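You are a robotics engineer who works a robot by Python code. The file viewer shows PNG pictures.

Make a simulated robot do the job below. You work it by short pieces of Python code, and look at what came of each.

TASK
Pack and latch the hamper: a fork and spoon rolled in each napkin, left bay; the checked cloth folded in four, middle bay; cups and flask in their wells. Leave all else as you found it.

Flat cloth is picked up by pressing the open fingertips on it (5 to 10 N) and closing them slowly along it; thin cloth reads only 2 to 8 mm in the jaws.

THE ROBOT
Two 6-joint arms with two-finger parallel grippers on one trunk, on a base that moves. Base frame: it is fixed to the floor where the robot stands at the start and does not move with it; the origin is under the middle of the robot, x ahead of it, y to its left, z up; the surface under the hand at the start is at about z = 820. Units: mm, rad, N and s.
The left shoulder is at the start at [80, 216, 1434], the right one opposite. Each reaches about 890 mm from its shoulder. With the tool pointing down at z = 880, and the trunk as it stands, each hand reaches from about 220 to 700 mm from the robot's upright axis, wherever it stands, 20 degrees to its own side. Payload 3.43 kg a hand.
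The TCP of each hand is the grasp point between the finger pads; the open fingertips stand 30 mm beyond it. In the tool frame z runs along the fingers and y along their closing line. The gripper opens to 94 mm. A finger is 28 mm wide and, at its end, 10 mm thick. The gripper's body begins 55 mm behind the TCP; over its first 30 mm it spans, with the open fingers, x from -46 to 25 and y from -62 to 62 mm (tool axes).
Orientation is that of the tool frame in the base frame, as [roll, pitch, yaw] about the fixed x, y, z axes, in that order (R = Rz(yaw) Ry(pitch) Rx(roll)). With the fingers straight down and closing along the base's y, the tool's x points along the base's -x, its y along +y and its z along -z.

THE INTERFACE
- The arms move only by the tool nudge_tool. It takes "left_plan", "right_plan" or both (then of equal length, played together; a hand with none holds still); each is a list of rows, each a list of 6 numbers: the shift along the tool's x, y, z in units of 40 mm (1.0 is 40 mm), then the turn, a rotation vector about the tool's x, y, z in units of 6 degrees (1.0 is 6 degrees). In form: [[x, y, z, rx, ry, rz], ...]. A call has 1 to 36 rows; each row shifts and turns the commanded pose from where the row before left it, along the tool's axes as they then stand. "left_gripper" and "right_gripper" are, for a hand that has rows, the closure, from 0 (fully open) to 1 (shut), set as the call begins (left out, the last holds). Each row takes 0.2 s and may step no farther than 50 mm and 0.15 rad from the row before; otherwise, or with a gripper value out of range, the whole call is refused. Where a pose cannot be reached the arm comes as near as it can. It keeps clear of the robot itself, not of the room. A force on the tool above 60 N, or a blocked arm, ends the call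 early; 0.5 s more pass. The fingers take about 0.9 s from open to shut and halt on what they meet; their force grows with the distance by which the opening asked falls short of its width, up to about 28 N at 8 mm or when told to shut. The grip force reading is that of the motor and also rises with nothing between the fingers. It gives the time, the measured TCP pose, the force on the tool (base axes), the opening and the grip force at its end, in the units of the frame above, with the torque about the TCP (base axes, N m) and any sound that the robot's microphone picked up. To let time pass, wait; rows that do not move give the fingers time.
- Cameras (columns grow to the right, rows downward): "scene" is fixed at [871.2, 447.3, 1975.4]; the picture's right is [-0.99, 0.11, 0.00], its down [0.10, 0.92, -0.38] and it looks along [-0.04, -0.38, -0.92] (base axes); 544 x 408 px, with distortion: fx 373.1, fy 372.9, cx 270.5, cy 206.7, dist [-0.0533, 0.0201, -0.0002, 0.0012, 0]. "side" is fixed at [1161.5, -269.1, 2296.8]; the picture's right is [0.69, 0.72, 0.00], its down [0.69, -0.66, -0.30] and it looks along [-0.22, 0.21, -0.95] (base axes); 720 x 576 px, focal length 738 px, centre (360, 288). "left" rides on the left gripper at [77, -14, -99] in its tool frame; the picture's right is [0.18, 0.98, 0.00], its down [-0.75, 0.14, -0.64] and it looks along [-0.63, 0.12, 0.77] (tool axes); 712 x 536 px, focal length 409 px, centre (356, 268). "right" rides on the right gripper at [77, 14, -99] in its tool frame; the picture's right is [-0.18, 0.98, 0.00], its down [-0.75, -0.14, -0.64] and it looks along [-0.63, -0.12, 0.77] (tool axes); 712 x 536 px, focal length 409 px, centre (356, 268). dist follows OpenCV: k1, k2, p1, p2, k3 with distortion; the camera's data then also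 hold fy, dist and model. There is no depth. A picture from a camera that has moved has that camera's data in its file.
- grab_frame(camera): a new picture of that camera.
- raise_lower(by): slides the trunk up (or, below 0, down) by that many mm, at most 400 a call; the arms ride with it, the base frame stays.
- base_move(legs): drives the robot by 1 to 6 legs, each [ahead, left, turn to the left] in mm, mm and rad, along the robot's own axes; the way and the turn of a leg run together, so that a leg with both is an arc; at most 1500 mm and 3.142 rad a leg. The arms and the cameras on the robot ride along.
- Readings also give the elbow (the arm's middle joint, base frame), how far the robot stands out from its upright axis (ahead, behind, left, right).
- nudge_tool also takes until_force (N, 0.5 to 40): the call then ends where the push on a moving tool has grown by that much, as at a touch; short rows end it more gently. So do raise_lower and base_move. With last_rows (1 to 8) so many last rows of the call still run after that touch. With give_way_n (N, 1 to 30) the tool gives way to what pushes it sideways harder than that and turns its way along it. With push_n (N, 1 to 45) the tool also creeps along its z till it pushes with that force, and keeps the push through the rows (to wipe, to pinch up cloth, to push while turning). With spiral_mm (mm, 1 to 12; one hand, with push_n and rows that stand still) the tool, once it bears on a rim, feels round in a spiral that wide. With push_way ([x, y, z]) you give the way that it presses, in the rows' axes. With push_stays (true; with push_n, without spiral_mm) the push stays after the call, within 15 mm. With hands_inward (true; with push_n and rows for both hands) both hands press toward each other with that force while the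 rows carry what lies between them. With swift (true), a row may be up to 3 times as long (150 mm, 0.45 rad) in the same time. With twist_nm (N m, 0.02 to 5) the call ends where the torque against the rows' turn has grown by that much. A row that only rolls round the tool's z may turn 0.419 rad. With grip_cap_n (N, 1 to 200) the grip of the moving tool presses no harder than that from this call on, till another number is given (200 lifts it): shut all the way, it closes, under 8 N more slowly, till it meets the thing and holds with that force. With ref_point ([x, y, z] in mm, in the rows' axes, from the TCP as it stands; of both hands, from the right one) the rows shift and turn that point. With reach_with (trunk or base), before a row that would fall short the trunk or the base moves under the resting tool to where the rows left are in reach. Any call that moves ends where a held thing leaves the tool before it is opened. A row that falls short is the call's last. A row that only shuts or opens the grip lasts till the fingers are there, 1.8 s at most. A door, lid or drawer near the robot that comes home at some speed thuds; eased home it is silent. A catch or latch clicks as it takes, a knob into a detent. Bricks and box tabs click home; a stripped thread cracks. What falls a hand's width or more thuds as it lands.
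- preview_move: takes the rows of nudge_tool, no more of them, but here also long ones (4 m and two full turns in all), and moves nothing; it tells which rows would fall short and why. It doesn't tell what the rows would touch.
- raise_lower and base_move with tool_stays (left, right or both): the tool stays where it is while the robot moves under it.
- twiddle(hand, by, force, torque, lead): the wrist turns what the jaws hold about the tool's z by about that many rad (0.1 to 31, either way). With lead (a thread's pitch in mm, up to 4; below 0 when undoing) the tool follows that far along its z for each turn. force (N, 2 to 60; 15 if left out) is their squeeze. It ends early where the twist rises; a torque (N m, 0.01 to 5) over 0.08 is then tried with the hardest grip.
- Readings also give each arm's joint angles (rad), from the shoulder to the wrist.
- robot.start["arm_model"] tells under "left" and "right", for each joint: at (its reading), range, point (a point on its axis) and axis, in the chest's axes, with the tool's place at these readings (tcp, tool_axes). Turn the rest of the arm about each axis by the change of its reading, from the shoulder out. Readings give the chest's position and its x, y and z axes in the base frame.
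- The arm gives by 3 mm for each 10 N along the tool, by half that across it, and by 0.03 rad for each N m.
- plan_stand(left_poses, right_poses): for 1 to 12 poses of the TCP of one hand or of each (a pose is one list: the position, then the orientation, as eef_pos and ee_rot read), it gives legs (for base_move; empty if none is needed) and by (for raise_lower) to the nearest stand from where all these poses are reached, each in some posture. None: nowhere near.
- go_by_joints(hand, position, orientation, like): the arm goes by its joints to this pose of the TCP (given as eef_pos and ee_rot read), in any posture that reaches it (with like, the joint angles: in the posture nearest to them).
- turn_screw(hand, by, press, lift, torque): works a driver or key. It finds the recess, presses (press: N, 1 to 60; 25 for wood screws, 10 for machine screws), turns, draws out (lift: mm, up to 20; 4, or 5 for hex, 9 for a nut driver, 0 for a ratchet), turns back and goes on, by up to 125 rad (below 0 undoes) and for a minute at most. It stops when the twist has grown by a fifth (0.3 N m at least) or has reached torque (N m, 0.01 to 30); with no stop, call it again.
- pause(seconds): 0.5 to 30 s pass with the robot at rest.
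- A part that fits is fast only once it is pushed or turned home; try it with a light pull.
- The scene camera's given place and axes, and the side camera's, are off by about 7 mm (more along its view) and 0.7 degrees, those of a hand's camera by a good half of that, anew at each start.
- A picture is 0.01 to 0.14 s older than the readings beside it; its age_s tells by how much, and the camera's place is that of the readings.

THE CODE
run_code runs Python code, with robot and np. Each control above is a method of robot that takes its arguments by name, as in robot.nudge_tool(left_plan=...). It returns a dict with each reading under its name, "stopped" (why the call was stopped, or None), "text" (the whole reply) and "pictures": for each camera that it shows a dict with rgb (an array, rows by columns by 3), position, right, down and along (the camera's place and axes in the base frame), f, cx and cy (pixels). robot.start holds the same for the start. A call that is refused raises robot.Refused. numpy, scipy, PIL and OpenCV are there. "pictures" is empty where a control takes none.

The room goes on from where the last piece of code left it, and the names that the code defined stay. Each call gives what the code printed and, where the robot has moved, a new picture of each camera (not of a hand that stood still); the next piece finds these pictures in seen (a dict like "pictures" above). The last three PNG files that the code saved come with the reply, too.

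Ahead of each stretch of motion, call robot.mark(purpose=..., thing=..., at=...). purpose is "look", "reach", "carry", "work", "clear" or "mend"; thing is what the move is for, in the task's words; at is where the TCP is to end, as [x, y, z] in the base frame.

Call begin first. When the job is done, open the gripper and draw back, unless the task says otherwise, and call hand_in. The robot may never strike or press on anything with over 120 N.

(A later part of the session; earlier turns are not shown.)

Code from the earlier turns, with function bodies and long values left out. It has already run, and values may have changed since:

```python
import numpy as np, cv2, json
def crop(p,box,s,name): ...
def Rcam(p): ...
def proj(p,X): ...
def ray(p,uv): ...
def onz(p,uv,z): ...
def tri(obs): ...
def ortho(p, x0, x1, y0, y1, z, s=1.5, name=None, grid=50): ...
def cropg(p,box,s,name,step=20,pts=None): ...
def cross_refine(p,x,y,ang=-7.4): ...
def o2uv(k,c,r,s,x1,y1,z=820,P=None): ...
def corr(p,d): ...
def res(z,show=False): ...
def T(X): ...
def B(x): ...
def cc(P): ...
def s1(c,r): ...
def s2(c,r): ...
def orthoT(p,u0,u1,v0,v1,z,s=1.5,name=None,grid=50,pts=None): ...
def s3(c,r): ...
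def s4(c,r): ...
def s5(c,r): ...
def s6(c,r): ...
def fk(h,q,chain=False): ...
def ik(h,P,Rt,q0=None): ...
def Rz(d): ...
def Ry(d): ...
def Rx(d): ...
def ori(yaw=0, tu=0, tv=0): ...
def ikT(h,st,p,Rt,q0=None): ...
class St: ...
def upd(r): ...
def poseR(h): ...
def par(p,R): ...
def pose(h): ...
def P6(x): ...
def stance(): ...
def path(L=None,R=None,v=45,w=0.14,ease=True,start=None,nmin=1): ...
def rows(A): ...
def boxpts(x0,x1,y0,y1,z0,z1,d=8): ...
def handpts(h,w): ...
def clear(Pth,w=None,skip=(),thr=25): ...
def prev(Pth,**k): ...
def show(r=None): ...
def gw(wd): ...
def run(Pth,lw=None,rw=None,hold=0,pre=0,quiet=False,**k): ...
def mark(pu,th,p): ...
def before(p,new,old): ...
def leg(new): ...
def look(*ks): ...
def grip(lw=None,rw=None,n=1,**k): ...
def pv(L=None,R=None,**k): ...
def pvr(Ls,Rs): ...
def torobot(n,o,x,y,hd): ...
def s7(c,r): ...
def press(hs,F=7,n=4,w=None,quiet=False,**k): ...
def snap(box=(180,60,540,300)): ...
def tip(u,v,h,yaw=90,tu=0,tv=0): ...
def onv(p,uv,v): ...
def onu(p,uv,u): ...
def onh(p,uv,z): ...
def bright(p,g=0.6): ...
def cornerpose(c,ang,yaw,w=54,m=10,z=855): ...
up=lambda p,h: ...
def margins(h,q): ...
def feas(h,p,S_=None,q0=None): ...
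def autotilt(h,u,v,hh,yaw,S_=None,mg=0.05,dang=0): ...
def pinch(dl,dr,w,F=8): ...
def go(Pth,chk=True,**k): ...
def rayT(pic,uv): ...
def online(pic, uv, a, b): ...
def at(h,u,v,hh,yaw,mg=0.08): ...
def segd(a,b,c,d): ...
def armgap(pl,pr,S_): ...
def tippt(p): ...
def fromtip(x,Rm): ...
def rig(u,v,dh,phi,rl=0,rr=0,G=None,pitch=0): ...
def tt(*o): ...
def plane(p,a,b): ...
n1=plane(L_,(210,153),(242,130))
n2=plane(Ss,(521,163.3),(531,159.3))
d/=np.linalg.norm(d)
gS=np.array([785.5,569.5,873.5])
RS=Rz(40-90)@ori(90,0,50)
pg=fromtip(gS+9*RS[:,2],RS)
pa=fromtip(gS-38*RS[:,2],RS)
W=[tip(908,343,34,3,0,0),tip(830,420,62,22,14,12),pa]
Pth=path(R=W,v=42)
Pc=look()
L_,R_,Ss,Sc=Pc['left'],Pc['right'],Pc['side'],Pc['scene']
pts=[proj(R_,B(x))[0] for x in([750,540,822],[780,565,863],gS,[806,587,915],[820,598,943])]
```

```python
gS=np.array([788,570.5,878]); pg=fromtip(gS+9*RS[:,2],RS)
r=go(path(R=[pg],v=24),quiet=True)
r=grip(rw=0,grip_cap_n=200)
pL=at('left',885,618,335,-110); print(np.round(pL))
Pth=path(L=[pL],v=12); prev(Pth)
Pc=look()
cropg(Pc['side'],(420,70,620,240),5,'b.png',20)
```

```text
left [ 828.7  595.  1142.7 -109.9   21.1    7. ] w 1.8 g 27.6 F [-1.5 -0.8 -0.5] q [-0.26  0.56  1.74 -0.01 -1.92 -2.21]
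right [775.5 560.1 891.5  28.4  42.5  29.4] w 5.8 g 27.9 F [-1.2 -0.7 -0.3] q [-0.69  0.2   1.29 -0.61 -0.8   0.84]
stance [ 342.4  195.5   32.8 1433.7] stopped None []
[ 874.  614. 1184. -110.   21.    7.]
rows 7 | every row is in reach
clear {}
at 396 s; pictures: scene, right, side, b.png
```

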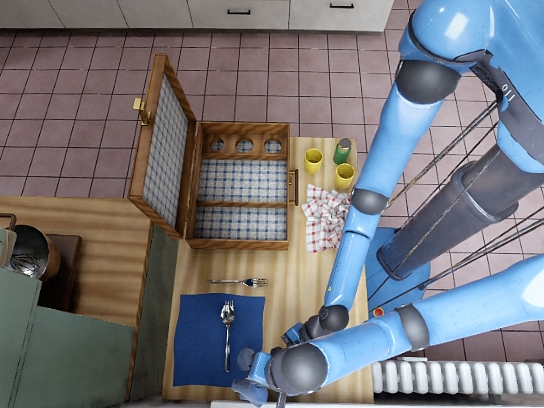

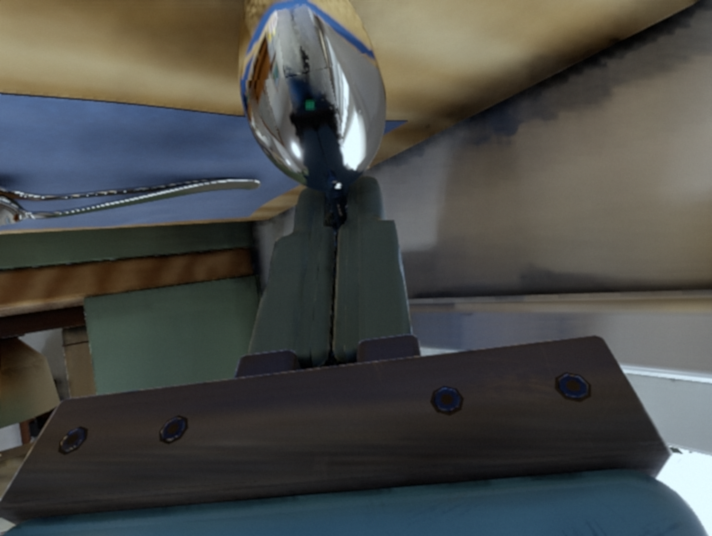

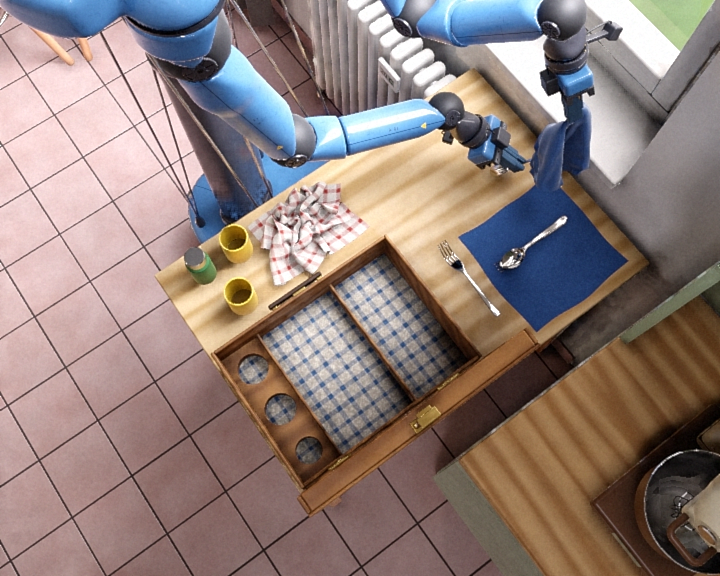

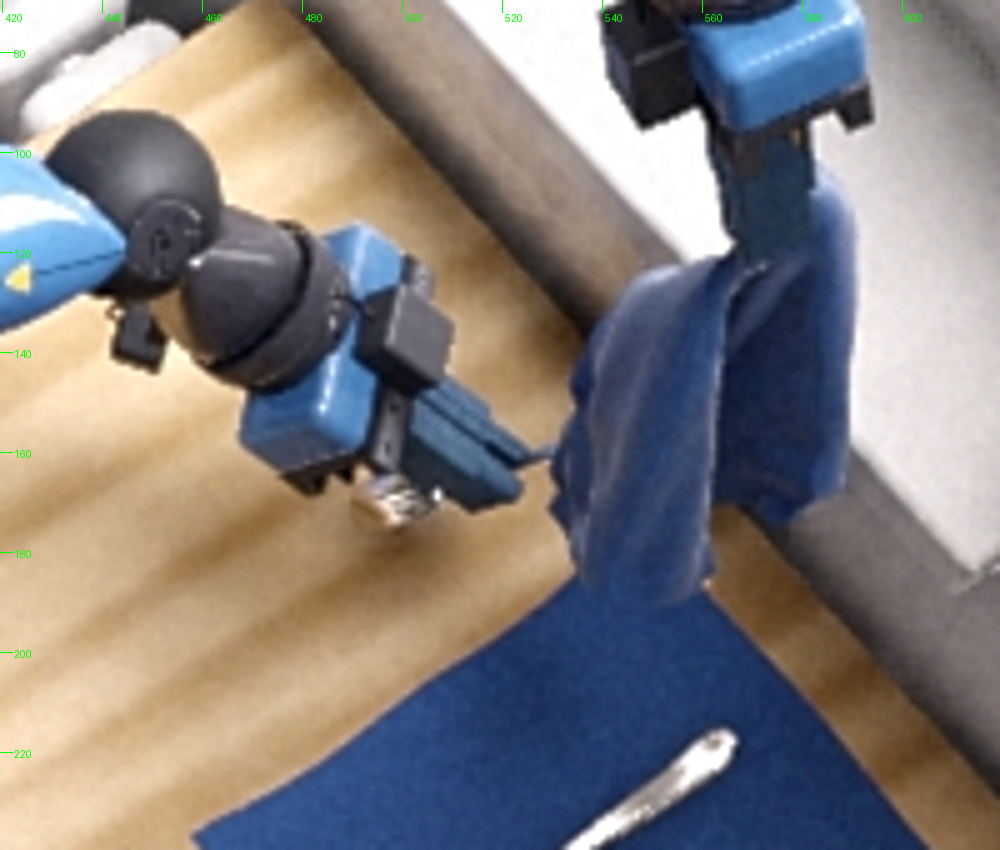

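```python
mark('mend','napkin 1 off the spoon',pL)
r=go(Pth,until_force=8)
Pc=look()
cropg(Pc['side'],(440,50,660,240),5,'b.png',20)
cropg(bright(Pc['left'],.8),(100,0,450,300),3,'a.png',20)
```

```text
left [ 874.3  614.6 1183.2 -109.9   21.1    7. ] w 1.8 g 28.2 F [-0.6 -0.7 -0.1] q [-0.25  0.74  1.55 -0.   -1.9  -2.22]
right [775.4 560.  891.4  28.5  42.3  29.4] w 5.8 g 28.2 F [-1.  -0.2 -0.1] q [-0.69  0.2   1.29 -0.61 -0.8   0.83]
stance [ 342.5  195.6   32.8 1433.7] stopped None []
at 401 s; pictures: scene, left, side, b.png, a.png
```

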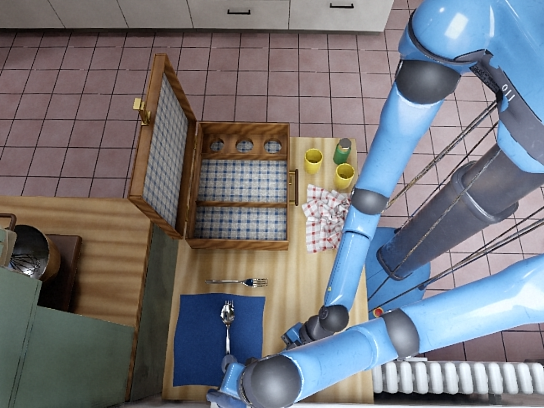

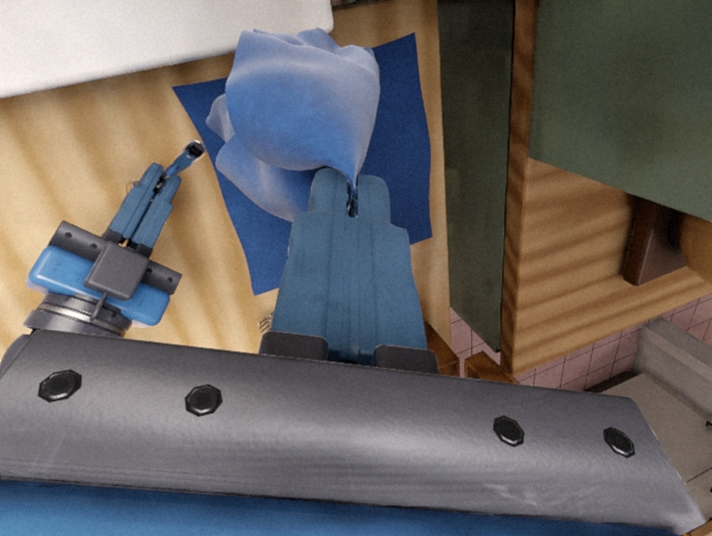

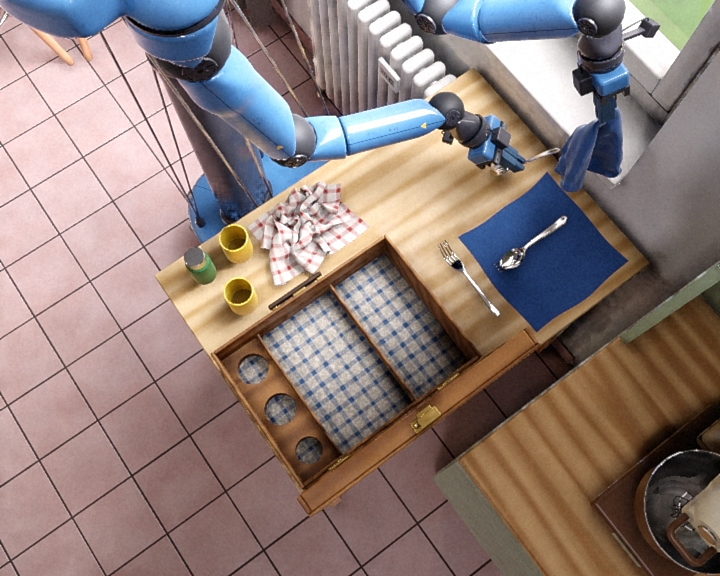

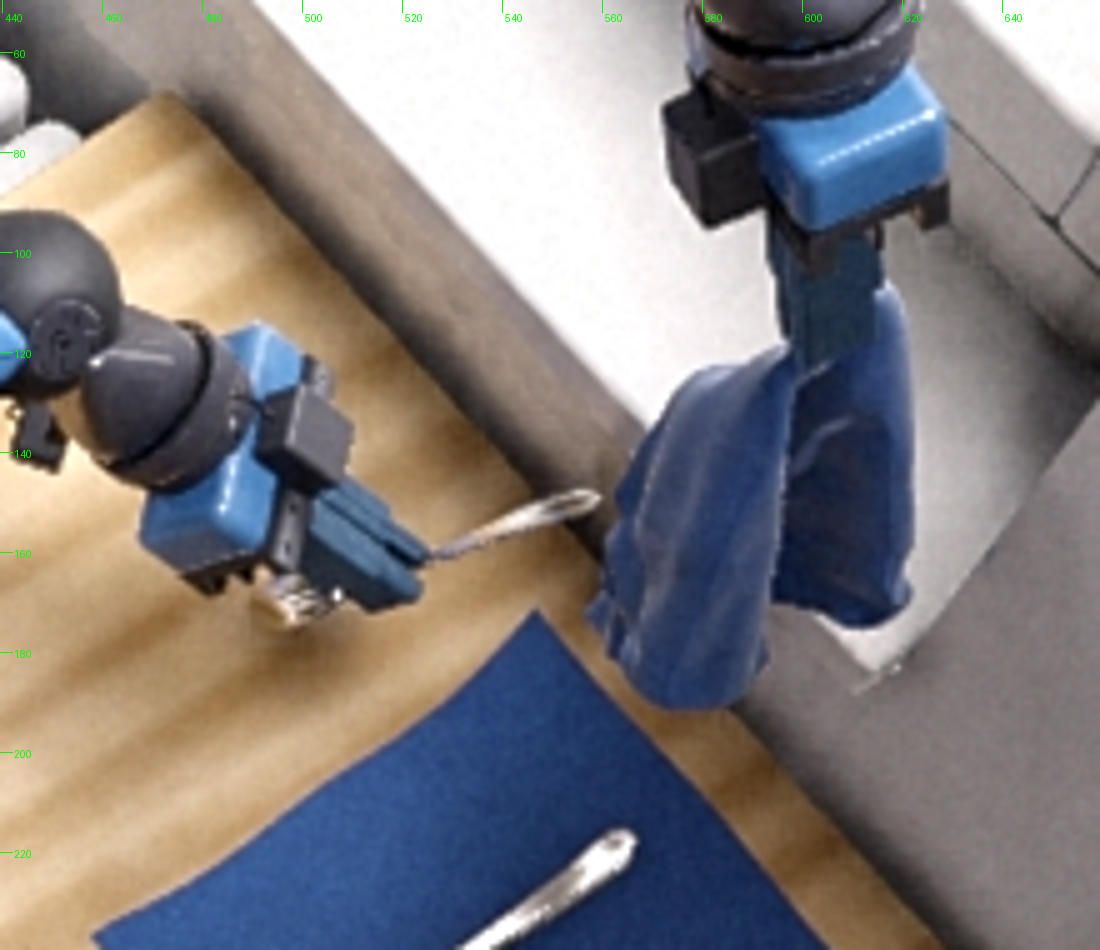

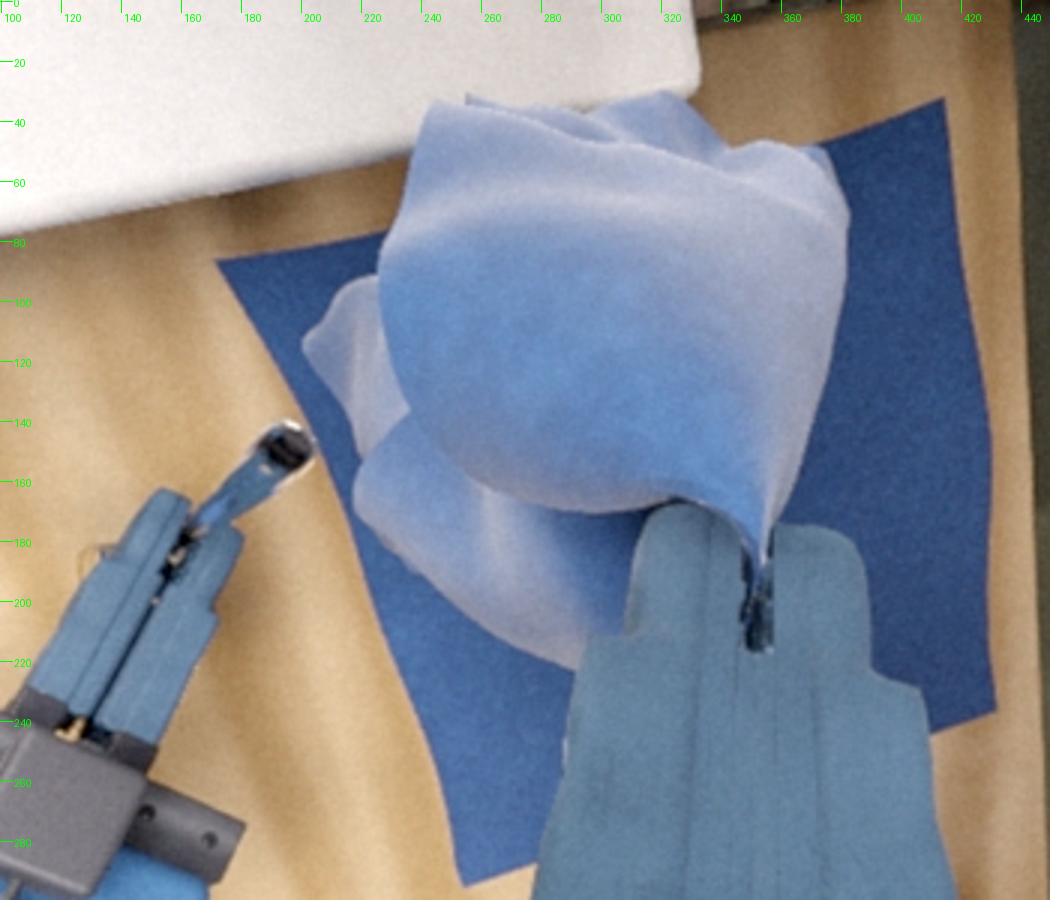

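```python
L_,R_,Ss,Sc=Pc['left'],Pc['right'],Pc['side'],Pc['scene']
e,_=tt((L_,(197,147)),(Ss,(559,148.5))); print(e,_)
p=pose('right'); Rm=ori(*p[3:])
for x in([750,540,822],[781.5,566,866],e): print(np.round(Rm.T@(np.array(x)-p[:3]),1))
print('napkin corner',tt((L_,(200,114)),(Ss,(557,172))), tt((L_,(217,163)),(Ss,(557,172))))
orthoT(Ss,760,1060,240,440,826,3,'a.png',20)
```

```text
[833.8 612.  972.2] [1.2 1.2]
[73.9  1.2 20. ]
[13.9  0.7 22.9]
[-112.2    2.1    7.8]
napkin corner (array([845.6, 621. , 882. ]), array([5.7, 5.7])) (array([852.4, 591.6, 936.1]), array([11.6, 11.6]))
at 401 s; pictures: a.png
```

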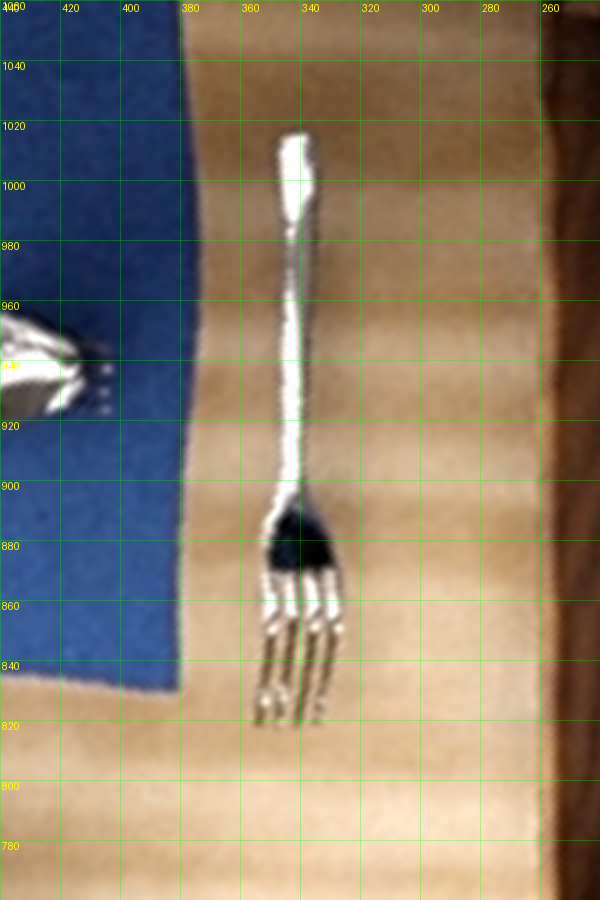

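```python
p=pose('right')
WR=[p+np.array([-4,-32,14,0,-5,-4]),tip(815,410,58,20,14,8),tip(892,315,30,2,0,-4),tip(899,305,2.2,0,0,-5)]
l0=pose('left'); l3=at('left',765,490,300,-100)
WL=[l0+P6([0,0,0.5]),l0+P6([-5,-2,1]),at('left',810,540,315,-104),l3]
Pth=path(L=WL,R=WR,v=40,w=.14); prev(Pth)
print([armgap(a,b,stance())[0] for a,b in zip(Pth['left'],Pth['right'])])
print([round(float((a[:3]+ori(*a[3:])@np.array([74,0,22]))[2]-821)) for a in Pth['right']])
```

```text
rows 12 | every row is in reach
clear {('right', 'finger', 'table'): (2, 12), ('right', 'body', 'hamL'): (15, 12)}
[203, 192, 187, 192, 204, 219, 240, 266, 260, 264, 269, 272, 272]
[0, 10, 21, 27, 34, 41, 47, 50, 49, 44, 33, 17, 10]
at 403 s; pictures: scene, side
```

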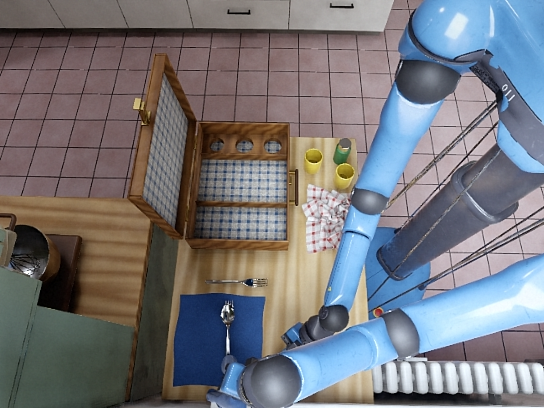

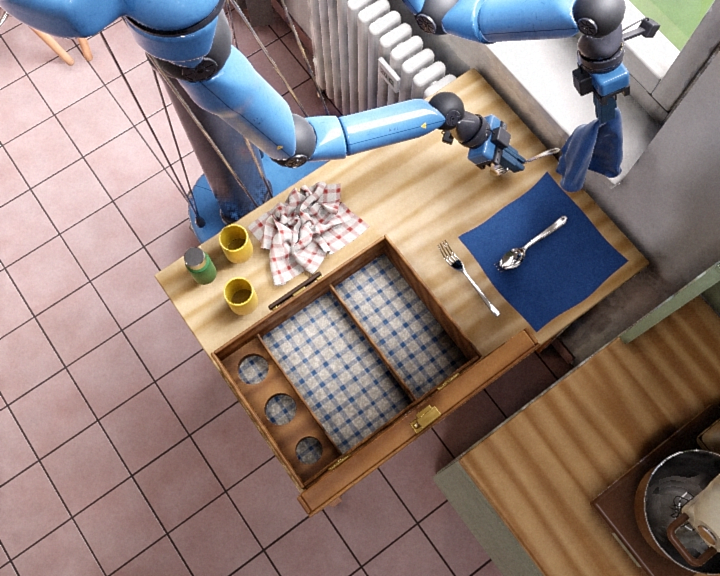

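```python
mark('mend','spoon of napkin 1, set aside',WR[-1])
r=go(Pth,hold=1)
Pc=look()
cropg(Pc['side'],(400,50,620,330),4,'b.png',20)
cropg(bright(Pc['left'],.8),(100,0,450,300),3,'a.png',20)
```

```text
left [ 748.6  487.6 1147.7 -100.1   31.5    4.2] w 1.8 g 28.5 F [ 0.2 -1.6  0.4] q [-0.42  0.26  2.22  0.   -1.93 -1.87]
right [899.6 307.1 853.4   0.3   0.3  -4.8] w 5.8 g 27.8 F [-0.3  1.2  0.6] q [-0.05  0.3   1.27 -0.07 -1.61  0.62]
stance [ 342.9  195.5   32.8 1433.7] stopped None []
at 408 s; pictures: scene, right, left, side, b.png, a.png
```

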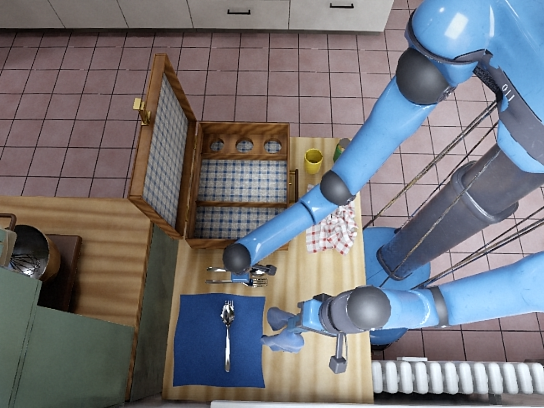

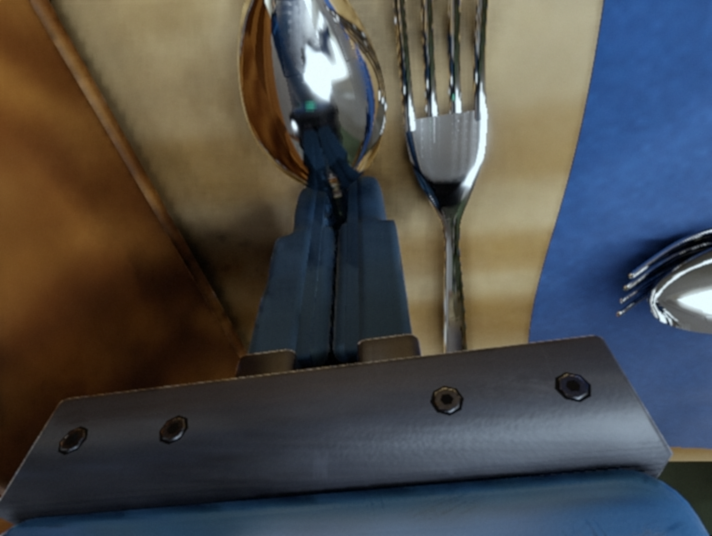

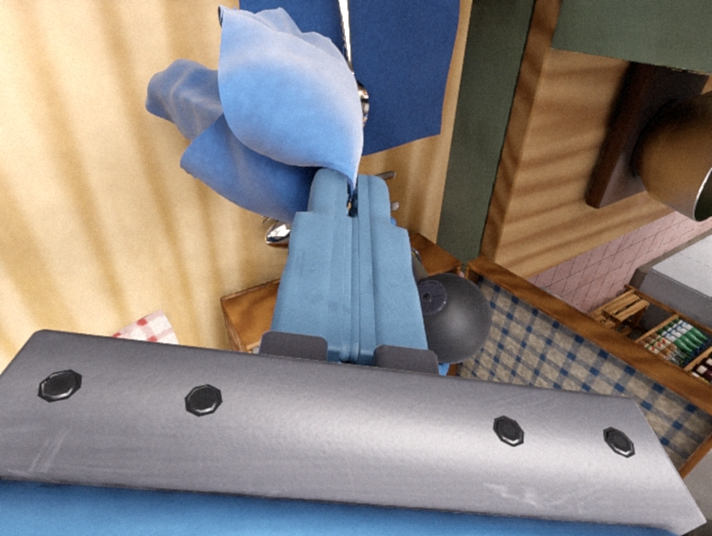

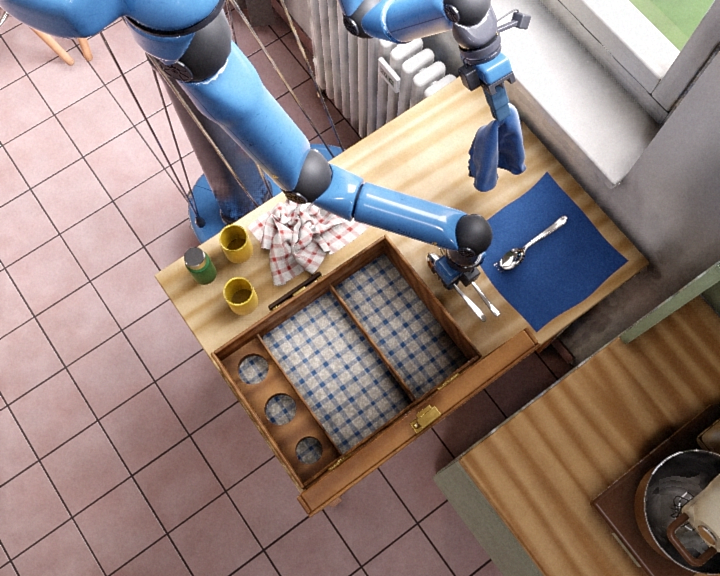

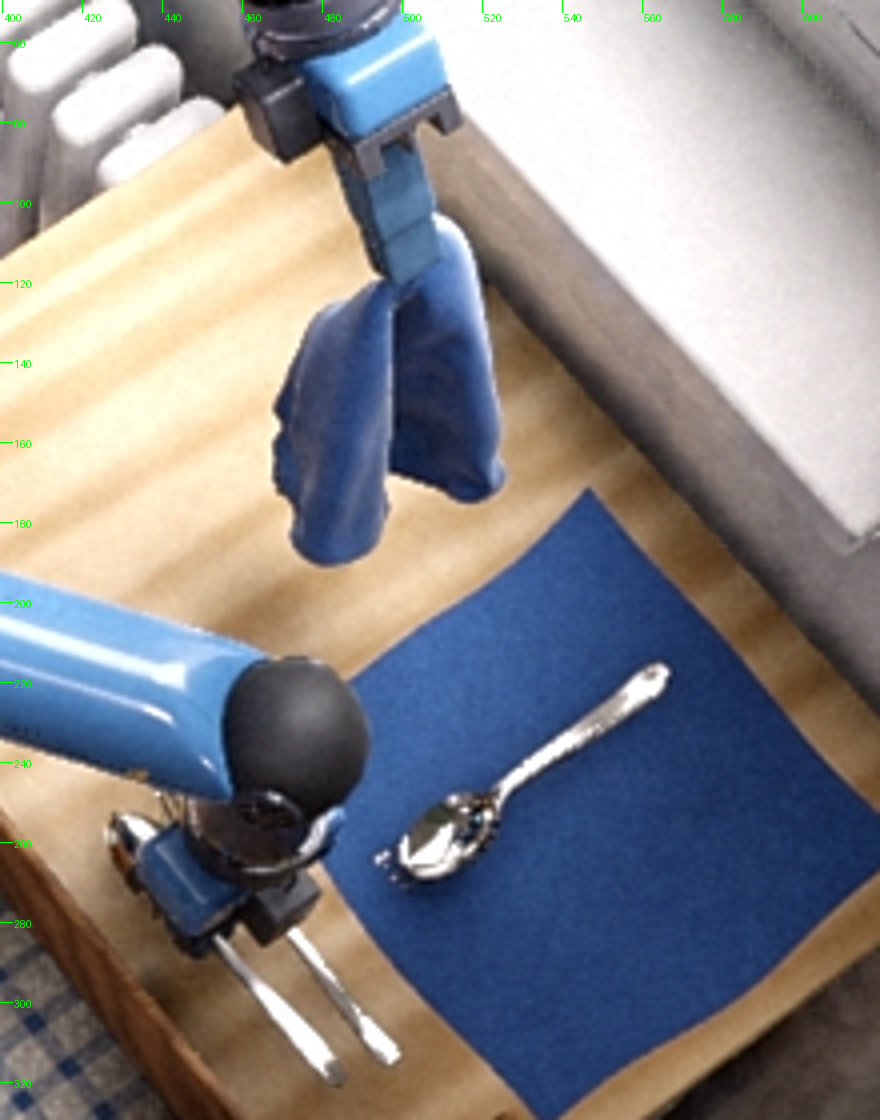

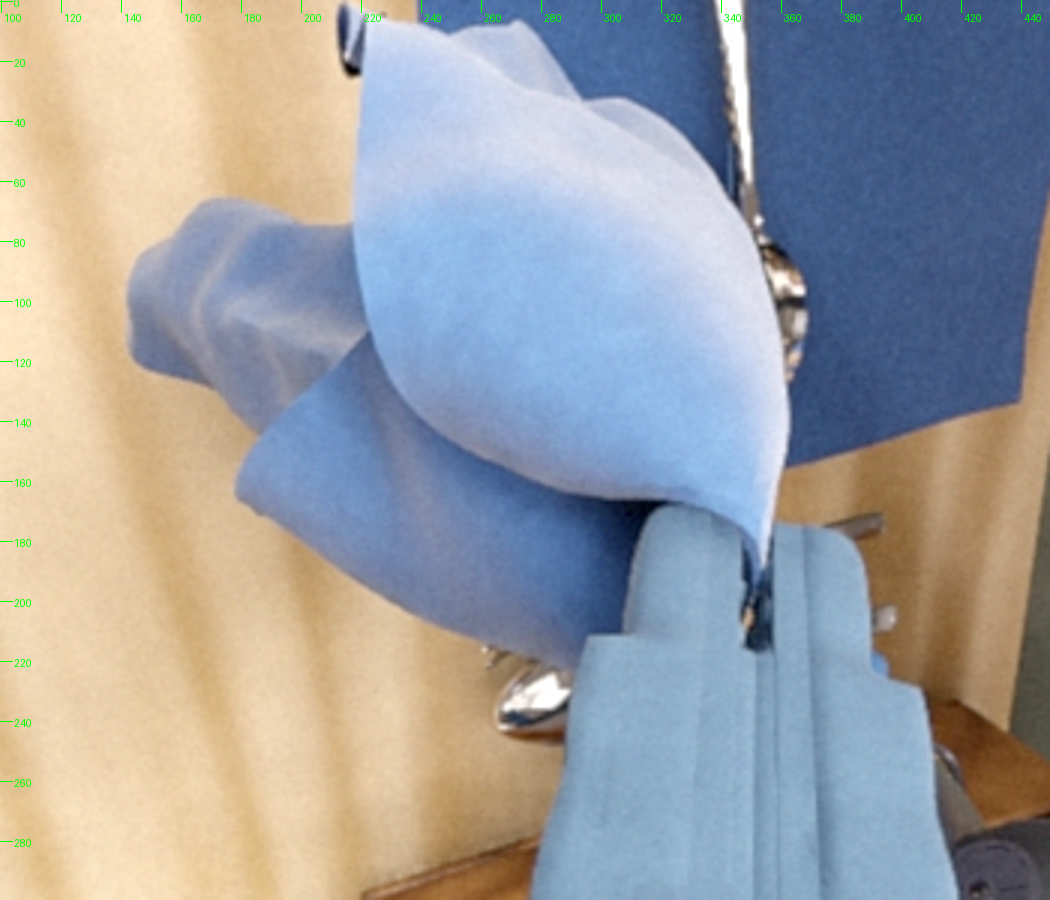

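```python
r0=pose('right')
WR=[tip(897,309,30,3,0,-4),tip(860,305,85,20,0,0),tip(800,290,110,40,0,0),tip(745,280,115,60,0,0),tip(740,279,115,62,0,0)]
WL=[at('left',785,425,262,-100),at('left',725,455,175,-100),at('left',665,490,95,-100),tip(625,515,50,-100),tip(634,509,5,-100)]
Pth=path(L=WL,R=WR,v=30,w=.12); prev(Pth,w={'right':24})
print([armgap(a,b,stance())[0] for a,b in zip(Pth['left'],Pth['right'])])
```

```text
rows 16 | every row is in reach
clear {('right', 'finger', 'table'): (1, 0), ('right', 'body', 'hamL'): (14, 0), ('left', 'finger', 'table'): (6, 16)}
[274, 259, 229, 198, 183, 188, 201, 216, 226, 233, 237, 245, 253, 261, 263, 257, 253]
at 409 s; pictures: scene, side
```

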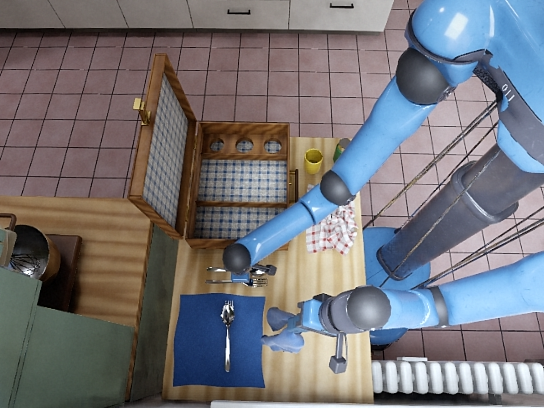

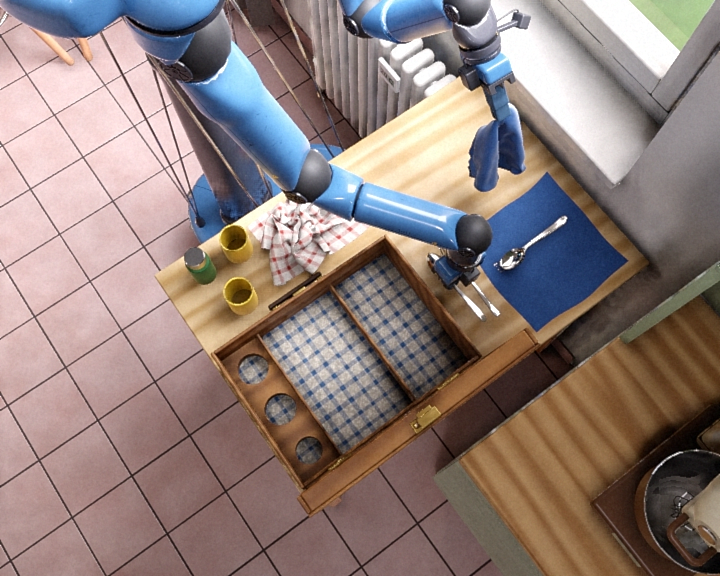

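```python
Pth=path(L=WL[:4],R=WR[:4],v=30,w=.12)
mark('mend','napkin 1, laid out',WL[-1])
r=go(Pth,rw=24,pre=2,hold=1)
Pc=look()
cropg(Pc['side'],(370,50,570,260),5,'b.png',20)
orthoT(Pc['side'],520,880,280,660,826,2.6,'a.png',20)
```

```text
left [ 625.1  515.5  901.4 -100.2    0.2   -0. ] w 1.8 g 28.2 F [ 0.1 -1.5  1.6] q [-0.29 -0.03  1.83  0.   -1.8  -2.03]
right [745.  281.5 965.8  59.9  -0.   -0.1] w 23.8 g 0.0 F [0.7 1.  0. ] q [-0.22 -0.08  2.08  0.   -2.01 -0.25]
stance [ 342.6  195.5   32.8 1433.7] stopped None []
at 413 s; pictures: scene, right, left, side, b.png, a.png
```

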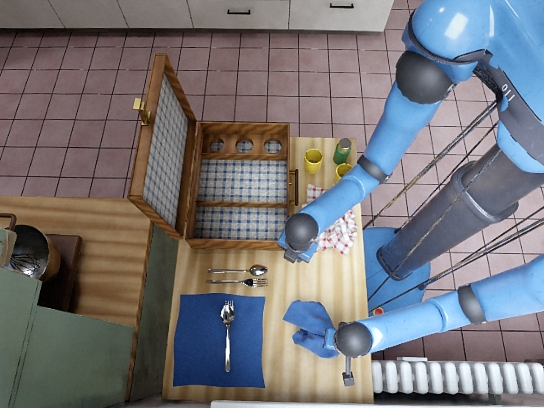

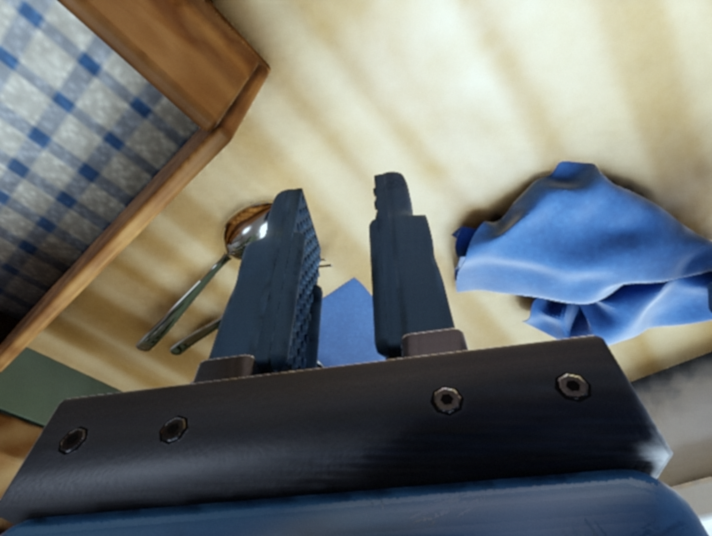

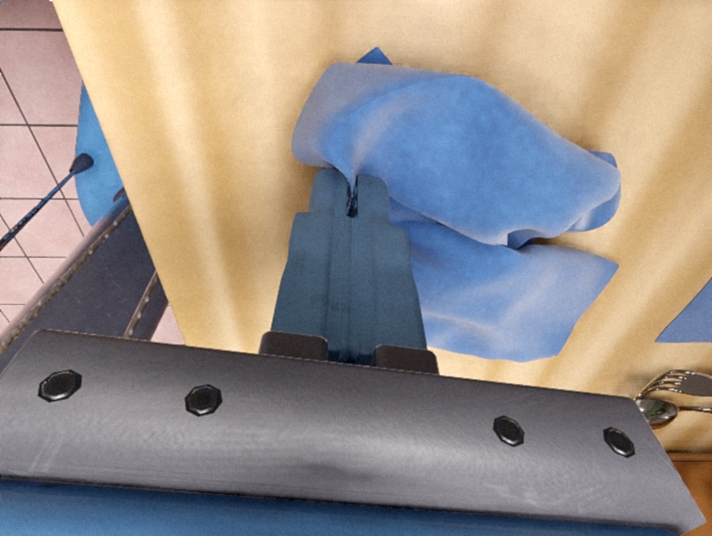

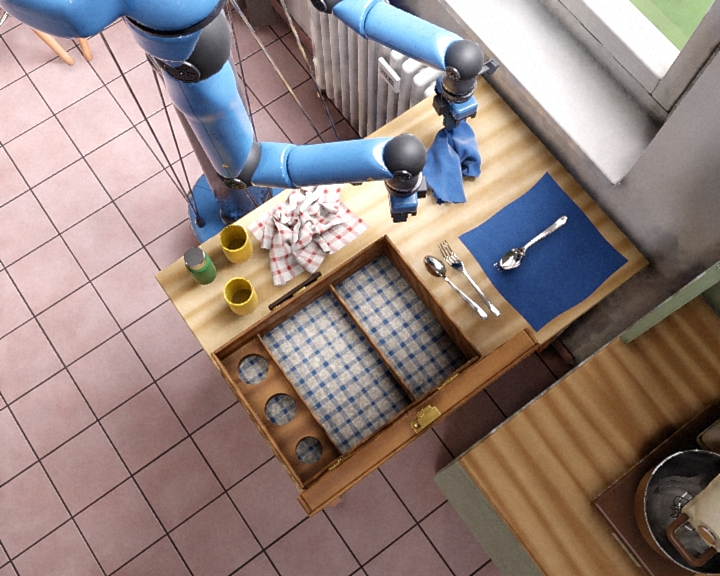

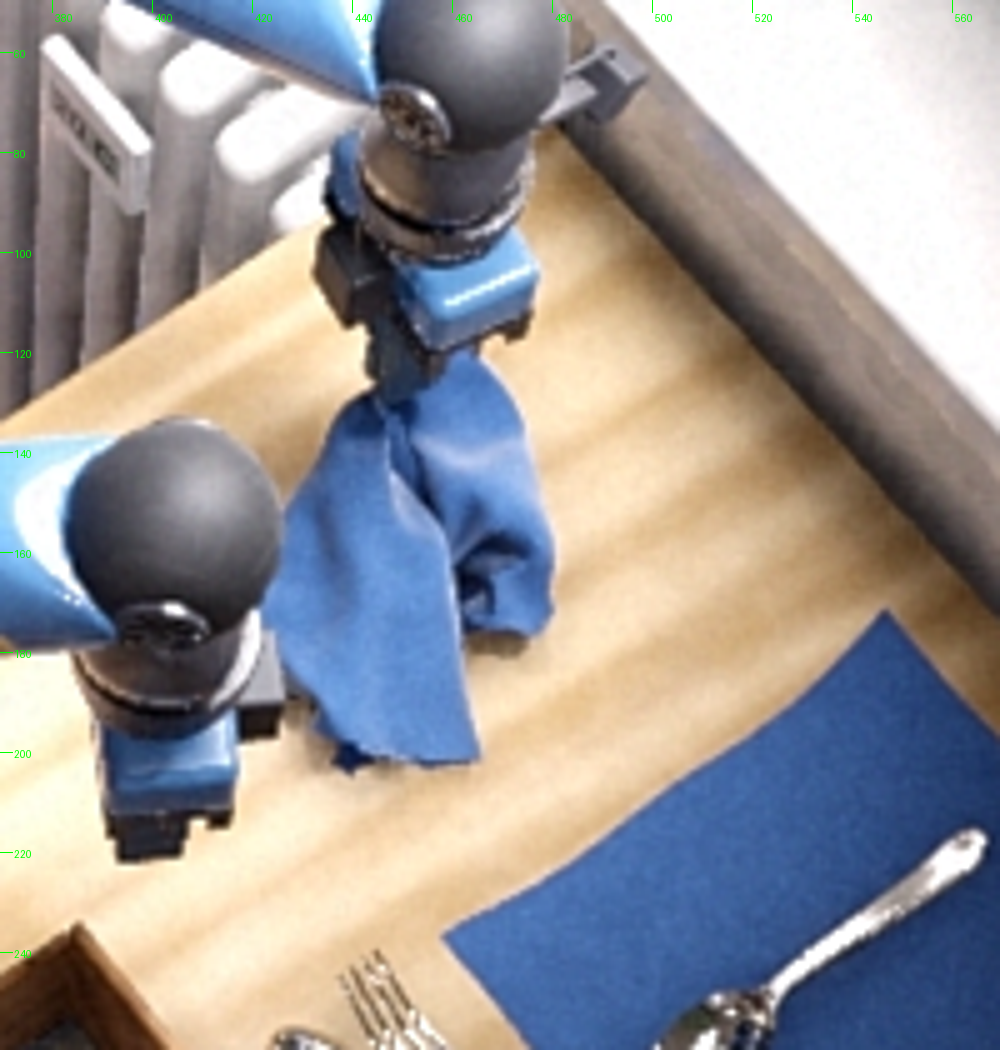

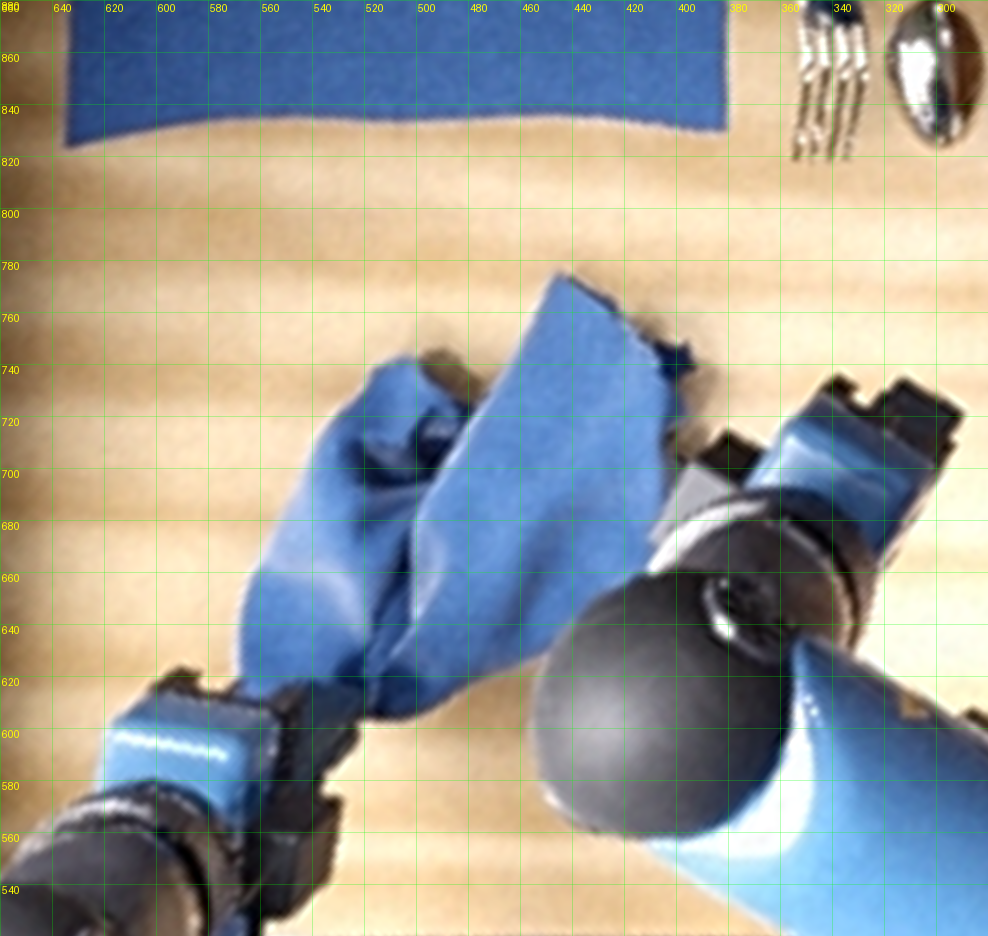

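```python
L_,R_,Ss,Sc=Pc['left'],Pc['right'],Pc['side'],Pc['scene']
cropg(bright(L_,.9),(280,30,640,380),3,'a.png',20)
cropg(bright(R_,.8),(440,140,712,360),4.2,'b.png',20)
cropg(bright(Sc,.7),(270,285,360,370),11,'c.png',10)
```

```text
at 413 s; pictures: a.png, b.png, c.png
```

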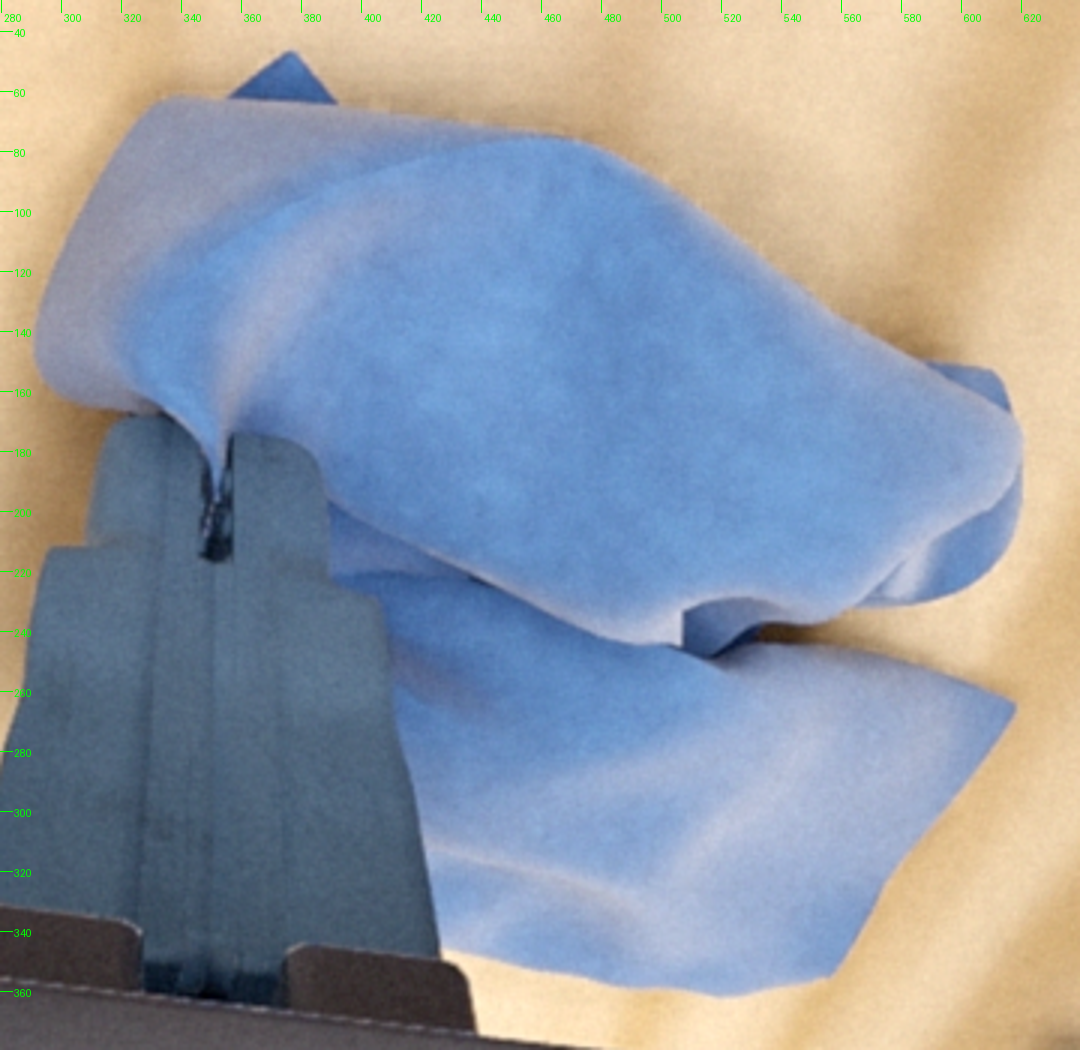

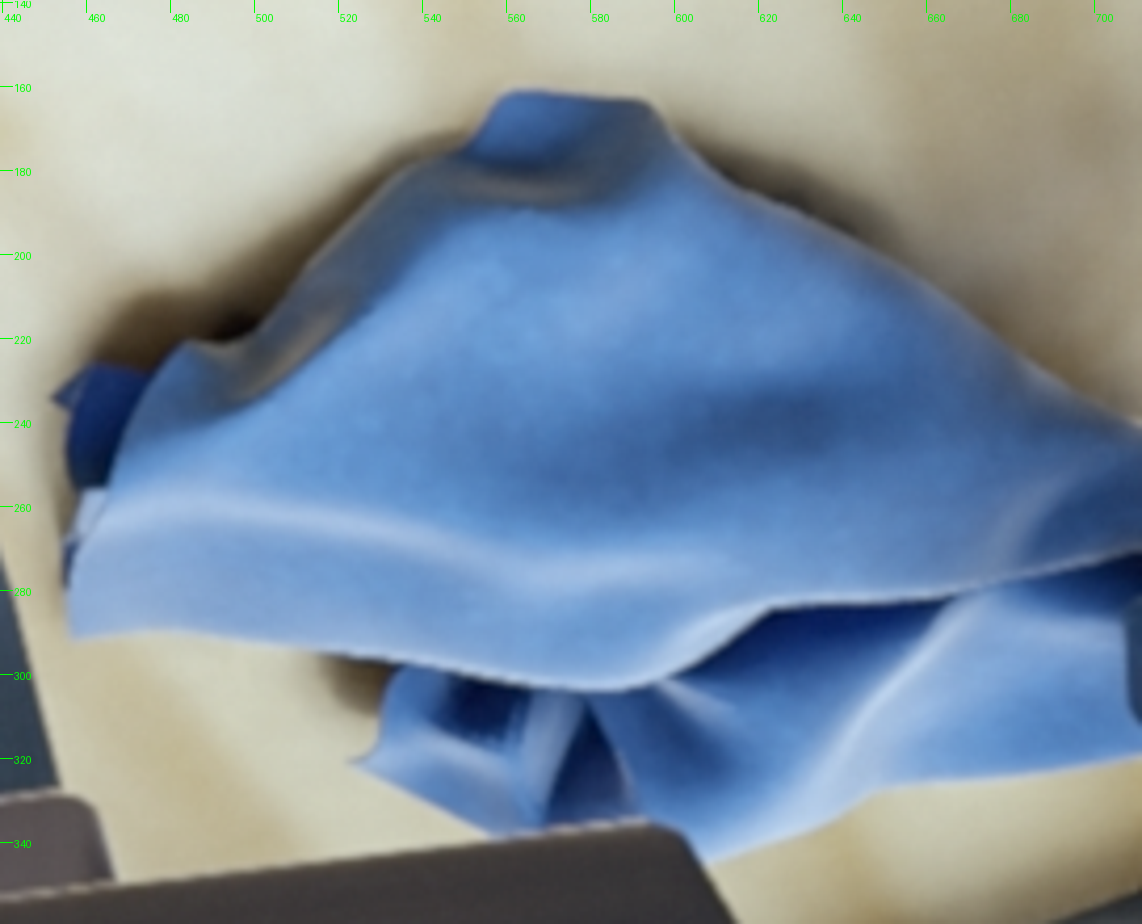

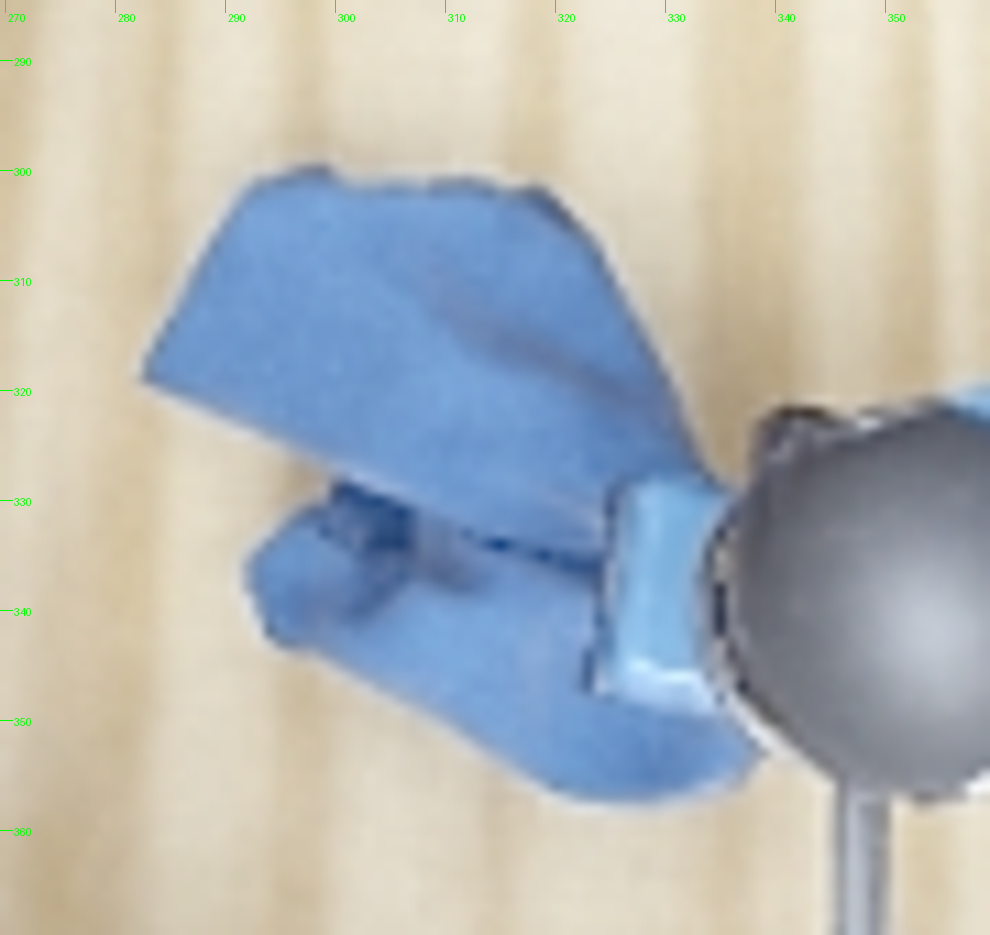

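```python
print(np.round(onh(L_,(376,47),823)),np.round(onh(R_,(452,234),825)),np.round(onh(R_,(565,161),824)),np.round(onh(R_,(592,163),824)))
mark('mend','napkin 1, laid out',tip(630,490,8,-100))
r=go(path(L=[tip(630,488,8,-100)],v=18),quiet=True)
r=go(path(L=[tip(630,490,30,-98),tip(634,520,55,-70)],v=30),lw=36,pre=2)
Pc=look()
L_,R_,Ss,Sc=Pc['left'],Pc['right'],Pc['side'],Pc['scene']
orthoT(L_,540,800,380,660,824,3.6,'a.png',20)
cropg(Pc['side'],(370,50,570,260),5,'b.png',20)
```

```text
[635. 557. 823.] [748. 394. 825.] [664. 394. 824.] [651. 406. 824.]
left [634.5 520.2 904.4 -70.1   0.   -0.1] w 36.0 g 0.1 F [-0.6 -0.9  0.1] q [-0.29  0.    1.8   0.   -1.8  -1.51]
right [745.  281.5 965.8  59.9  -0.   -0.1] w 23.8 g 0.1 F [0.7 1.1 0.1] q [-0.22 -0.08  2.08  0.   -2.01 -0.25]
stance [ 342.4  195.5   32.8 1433.7] stopped None []
at 417 s; pictures: scene, left, side, a.png, b.png
```

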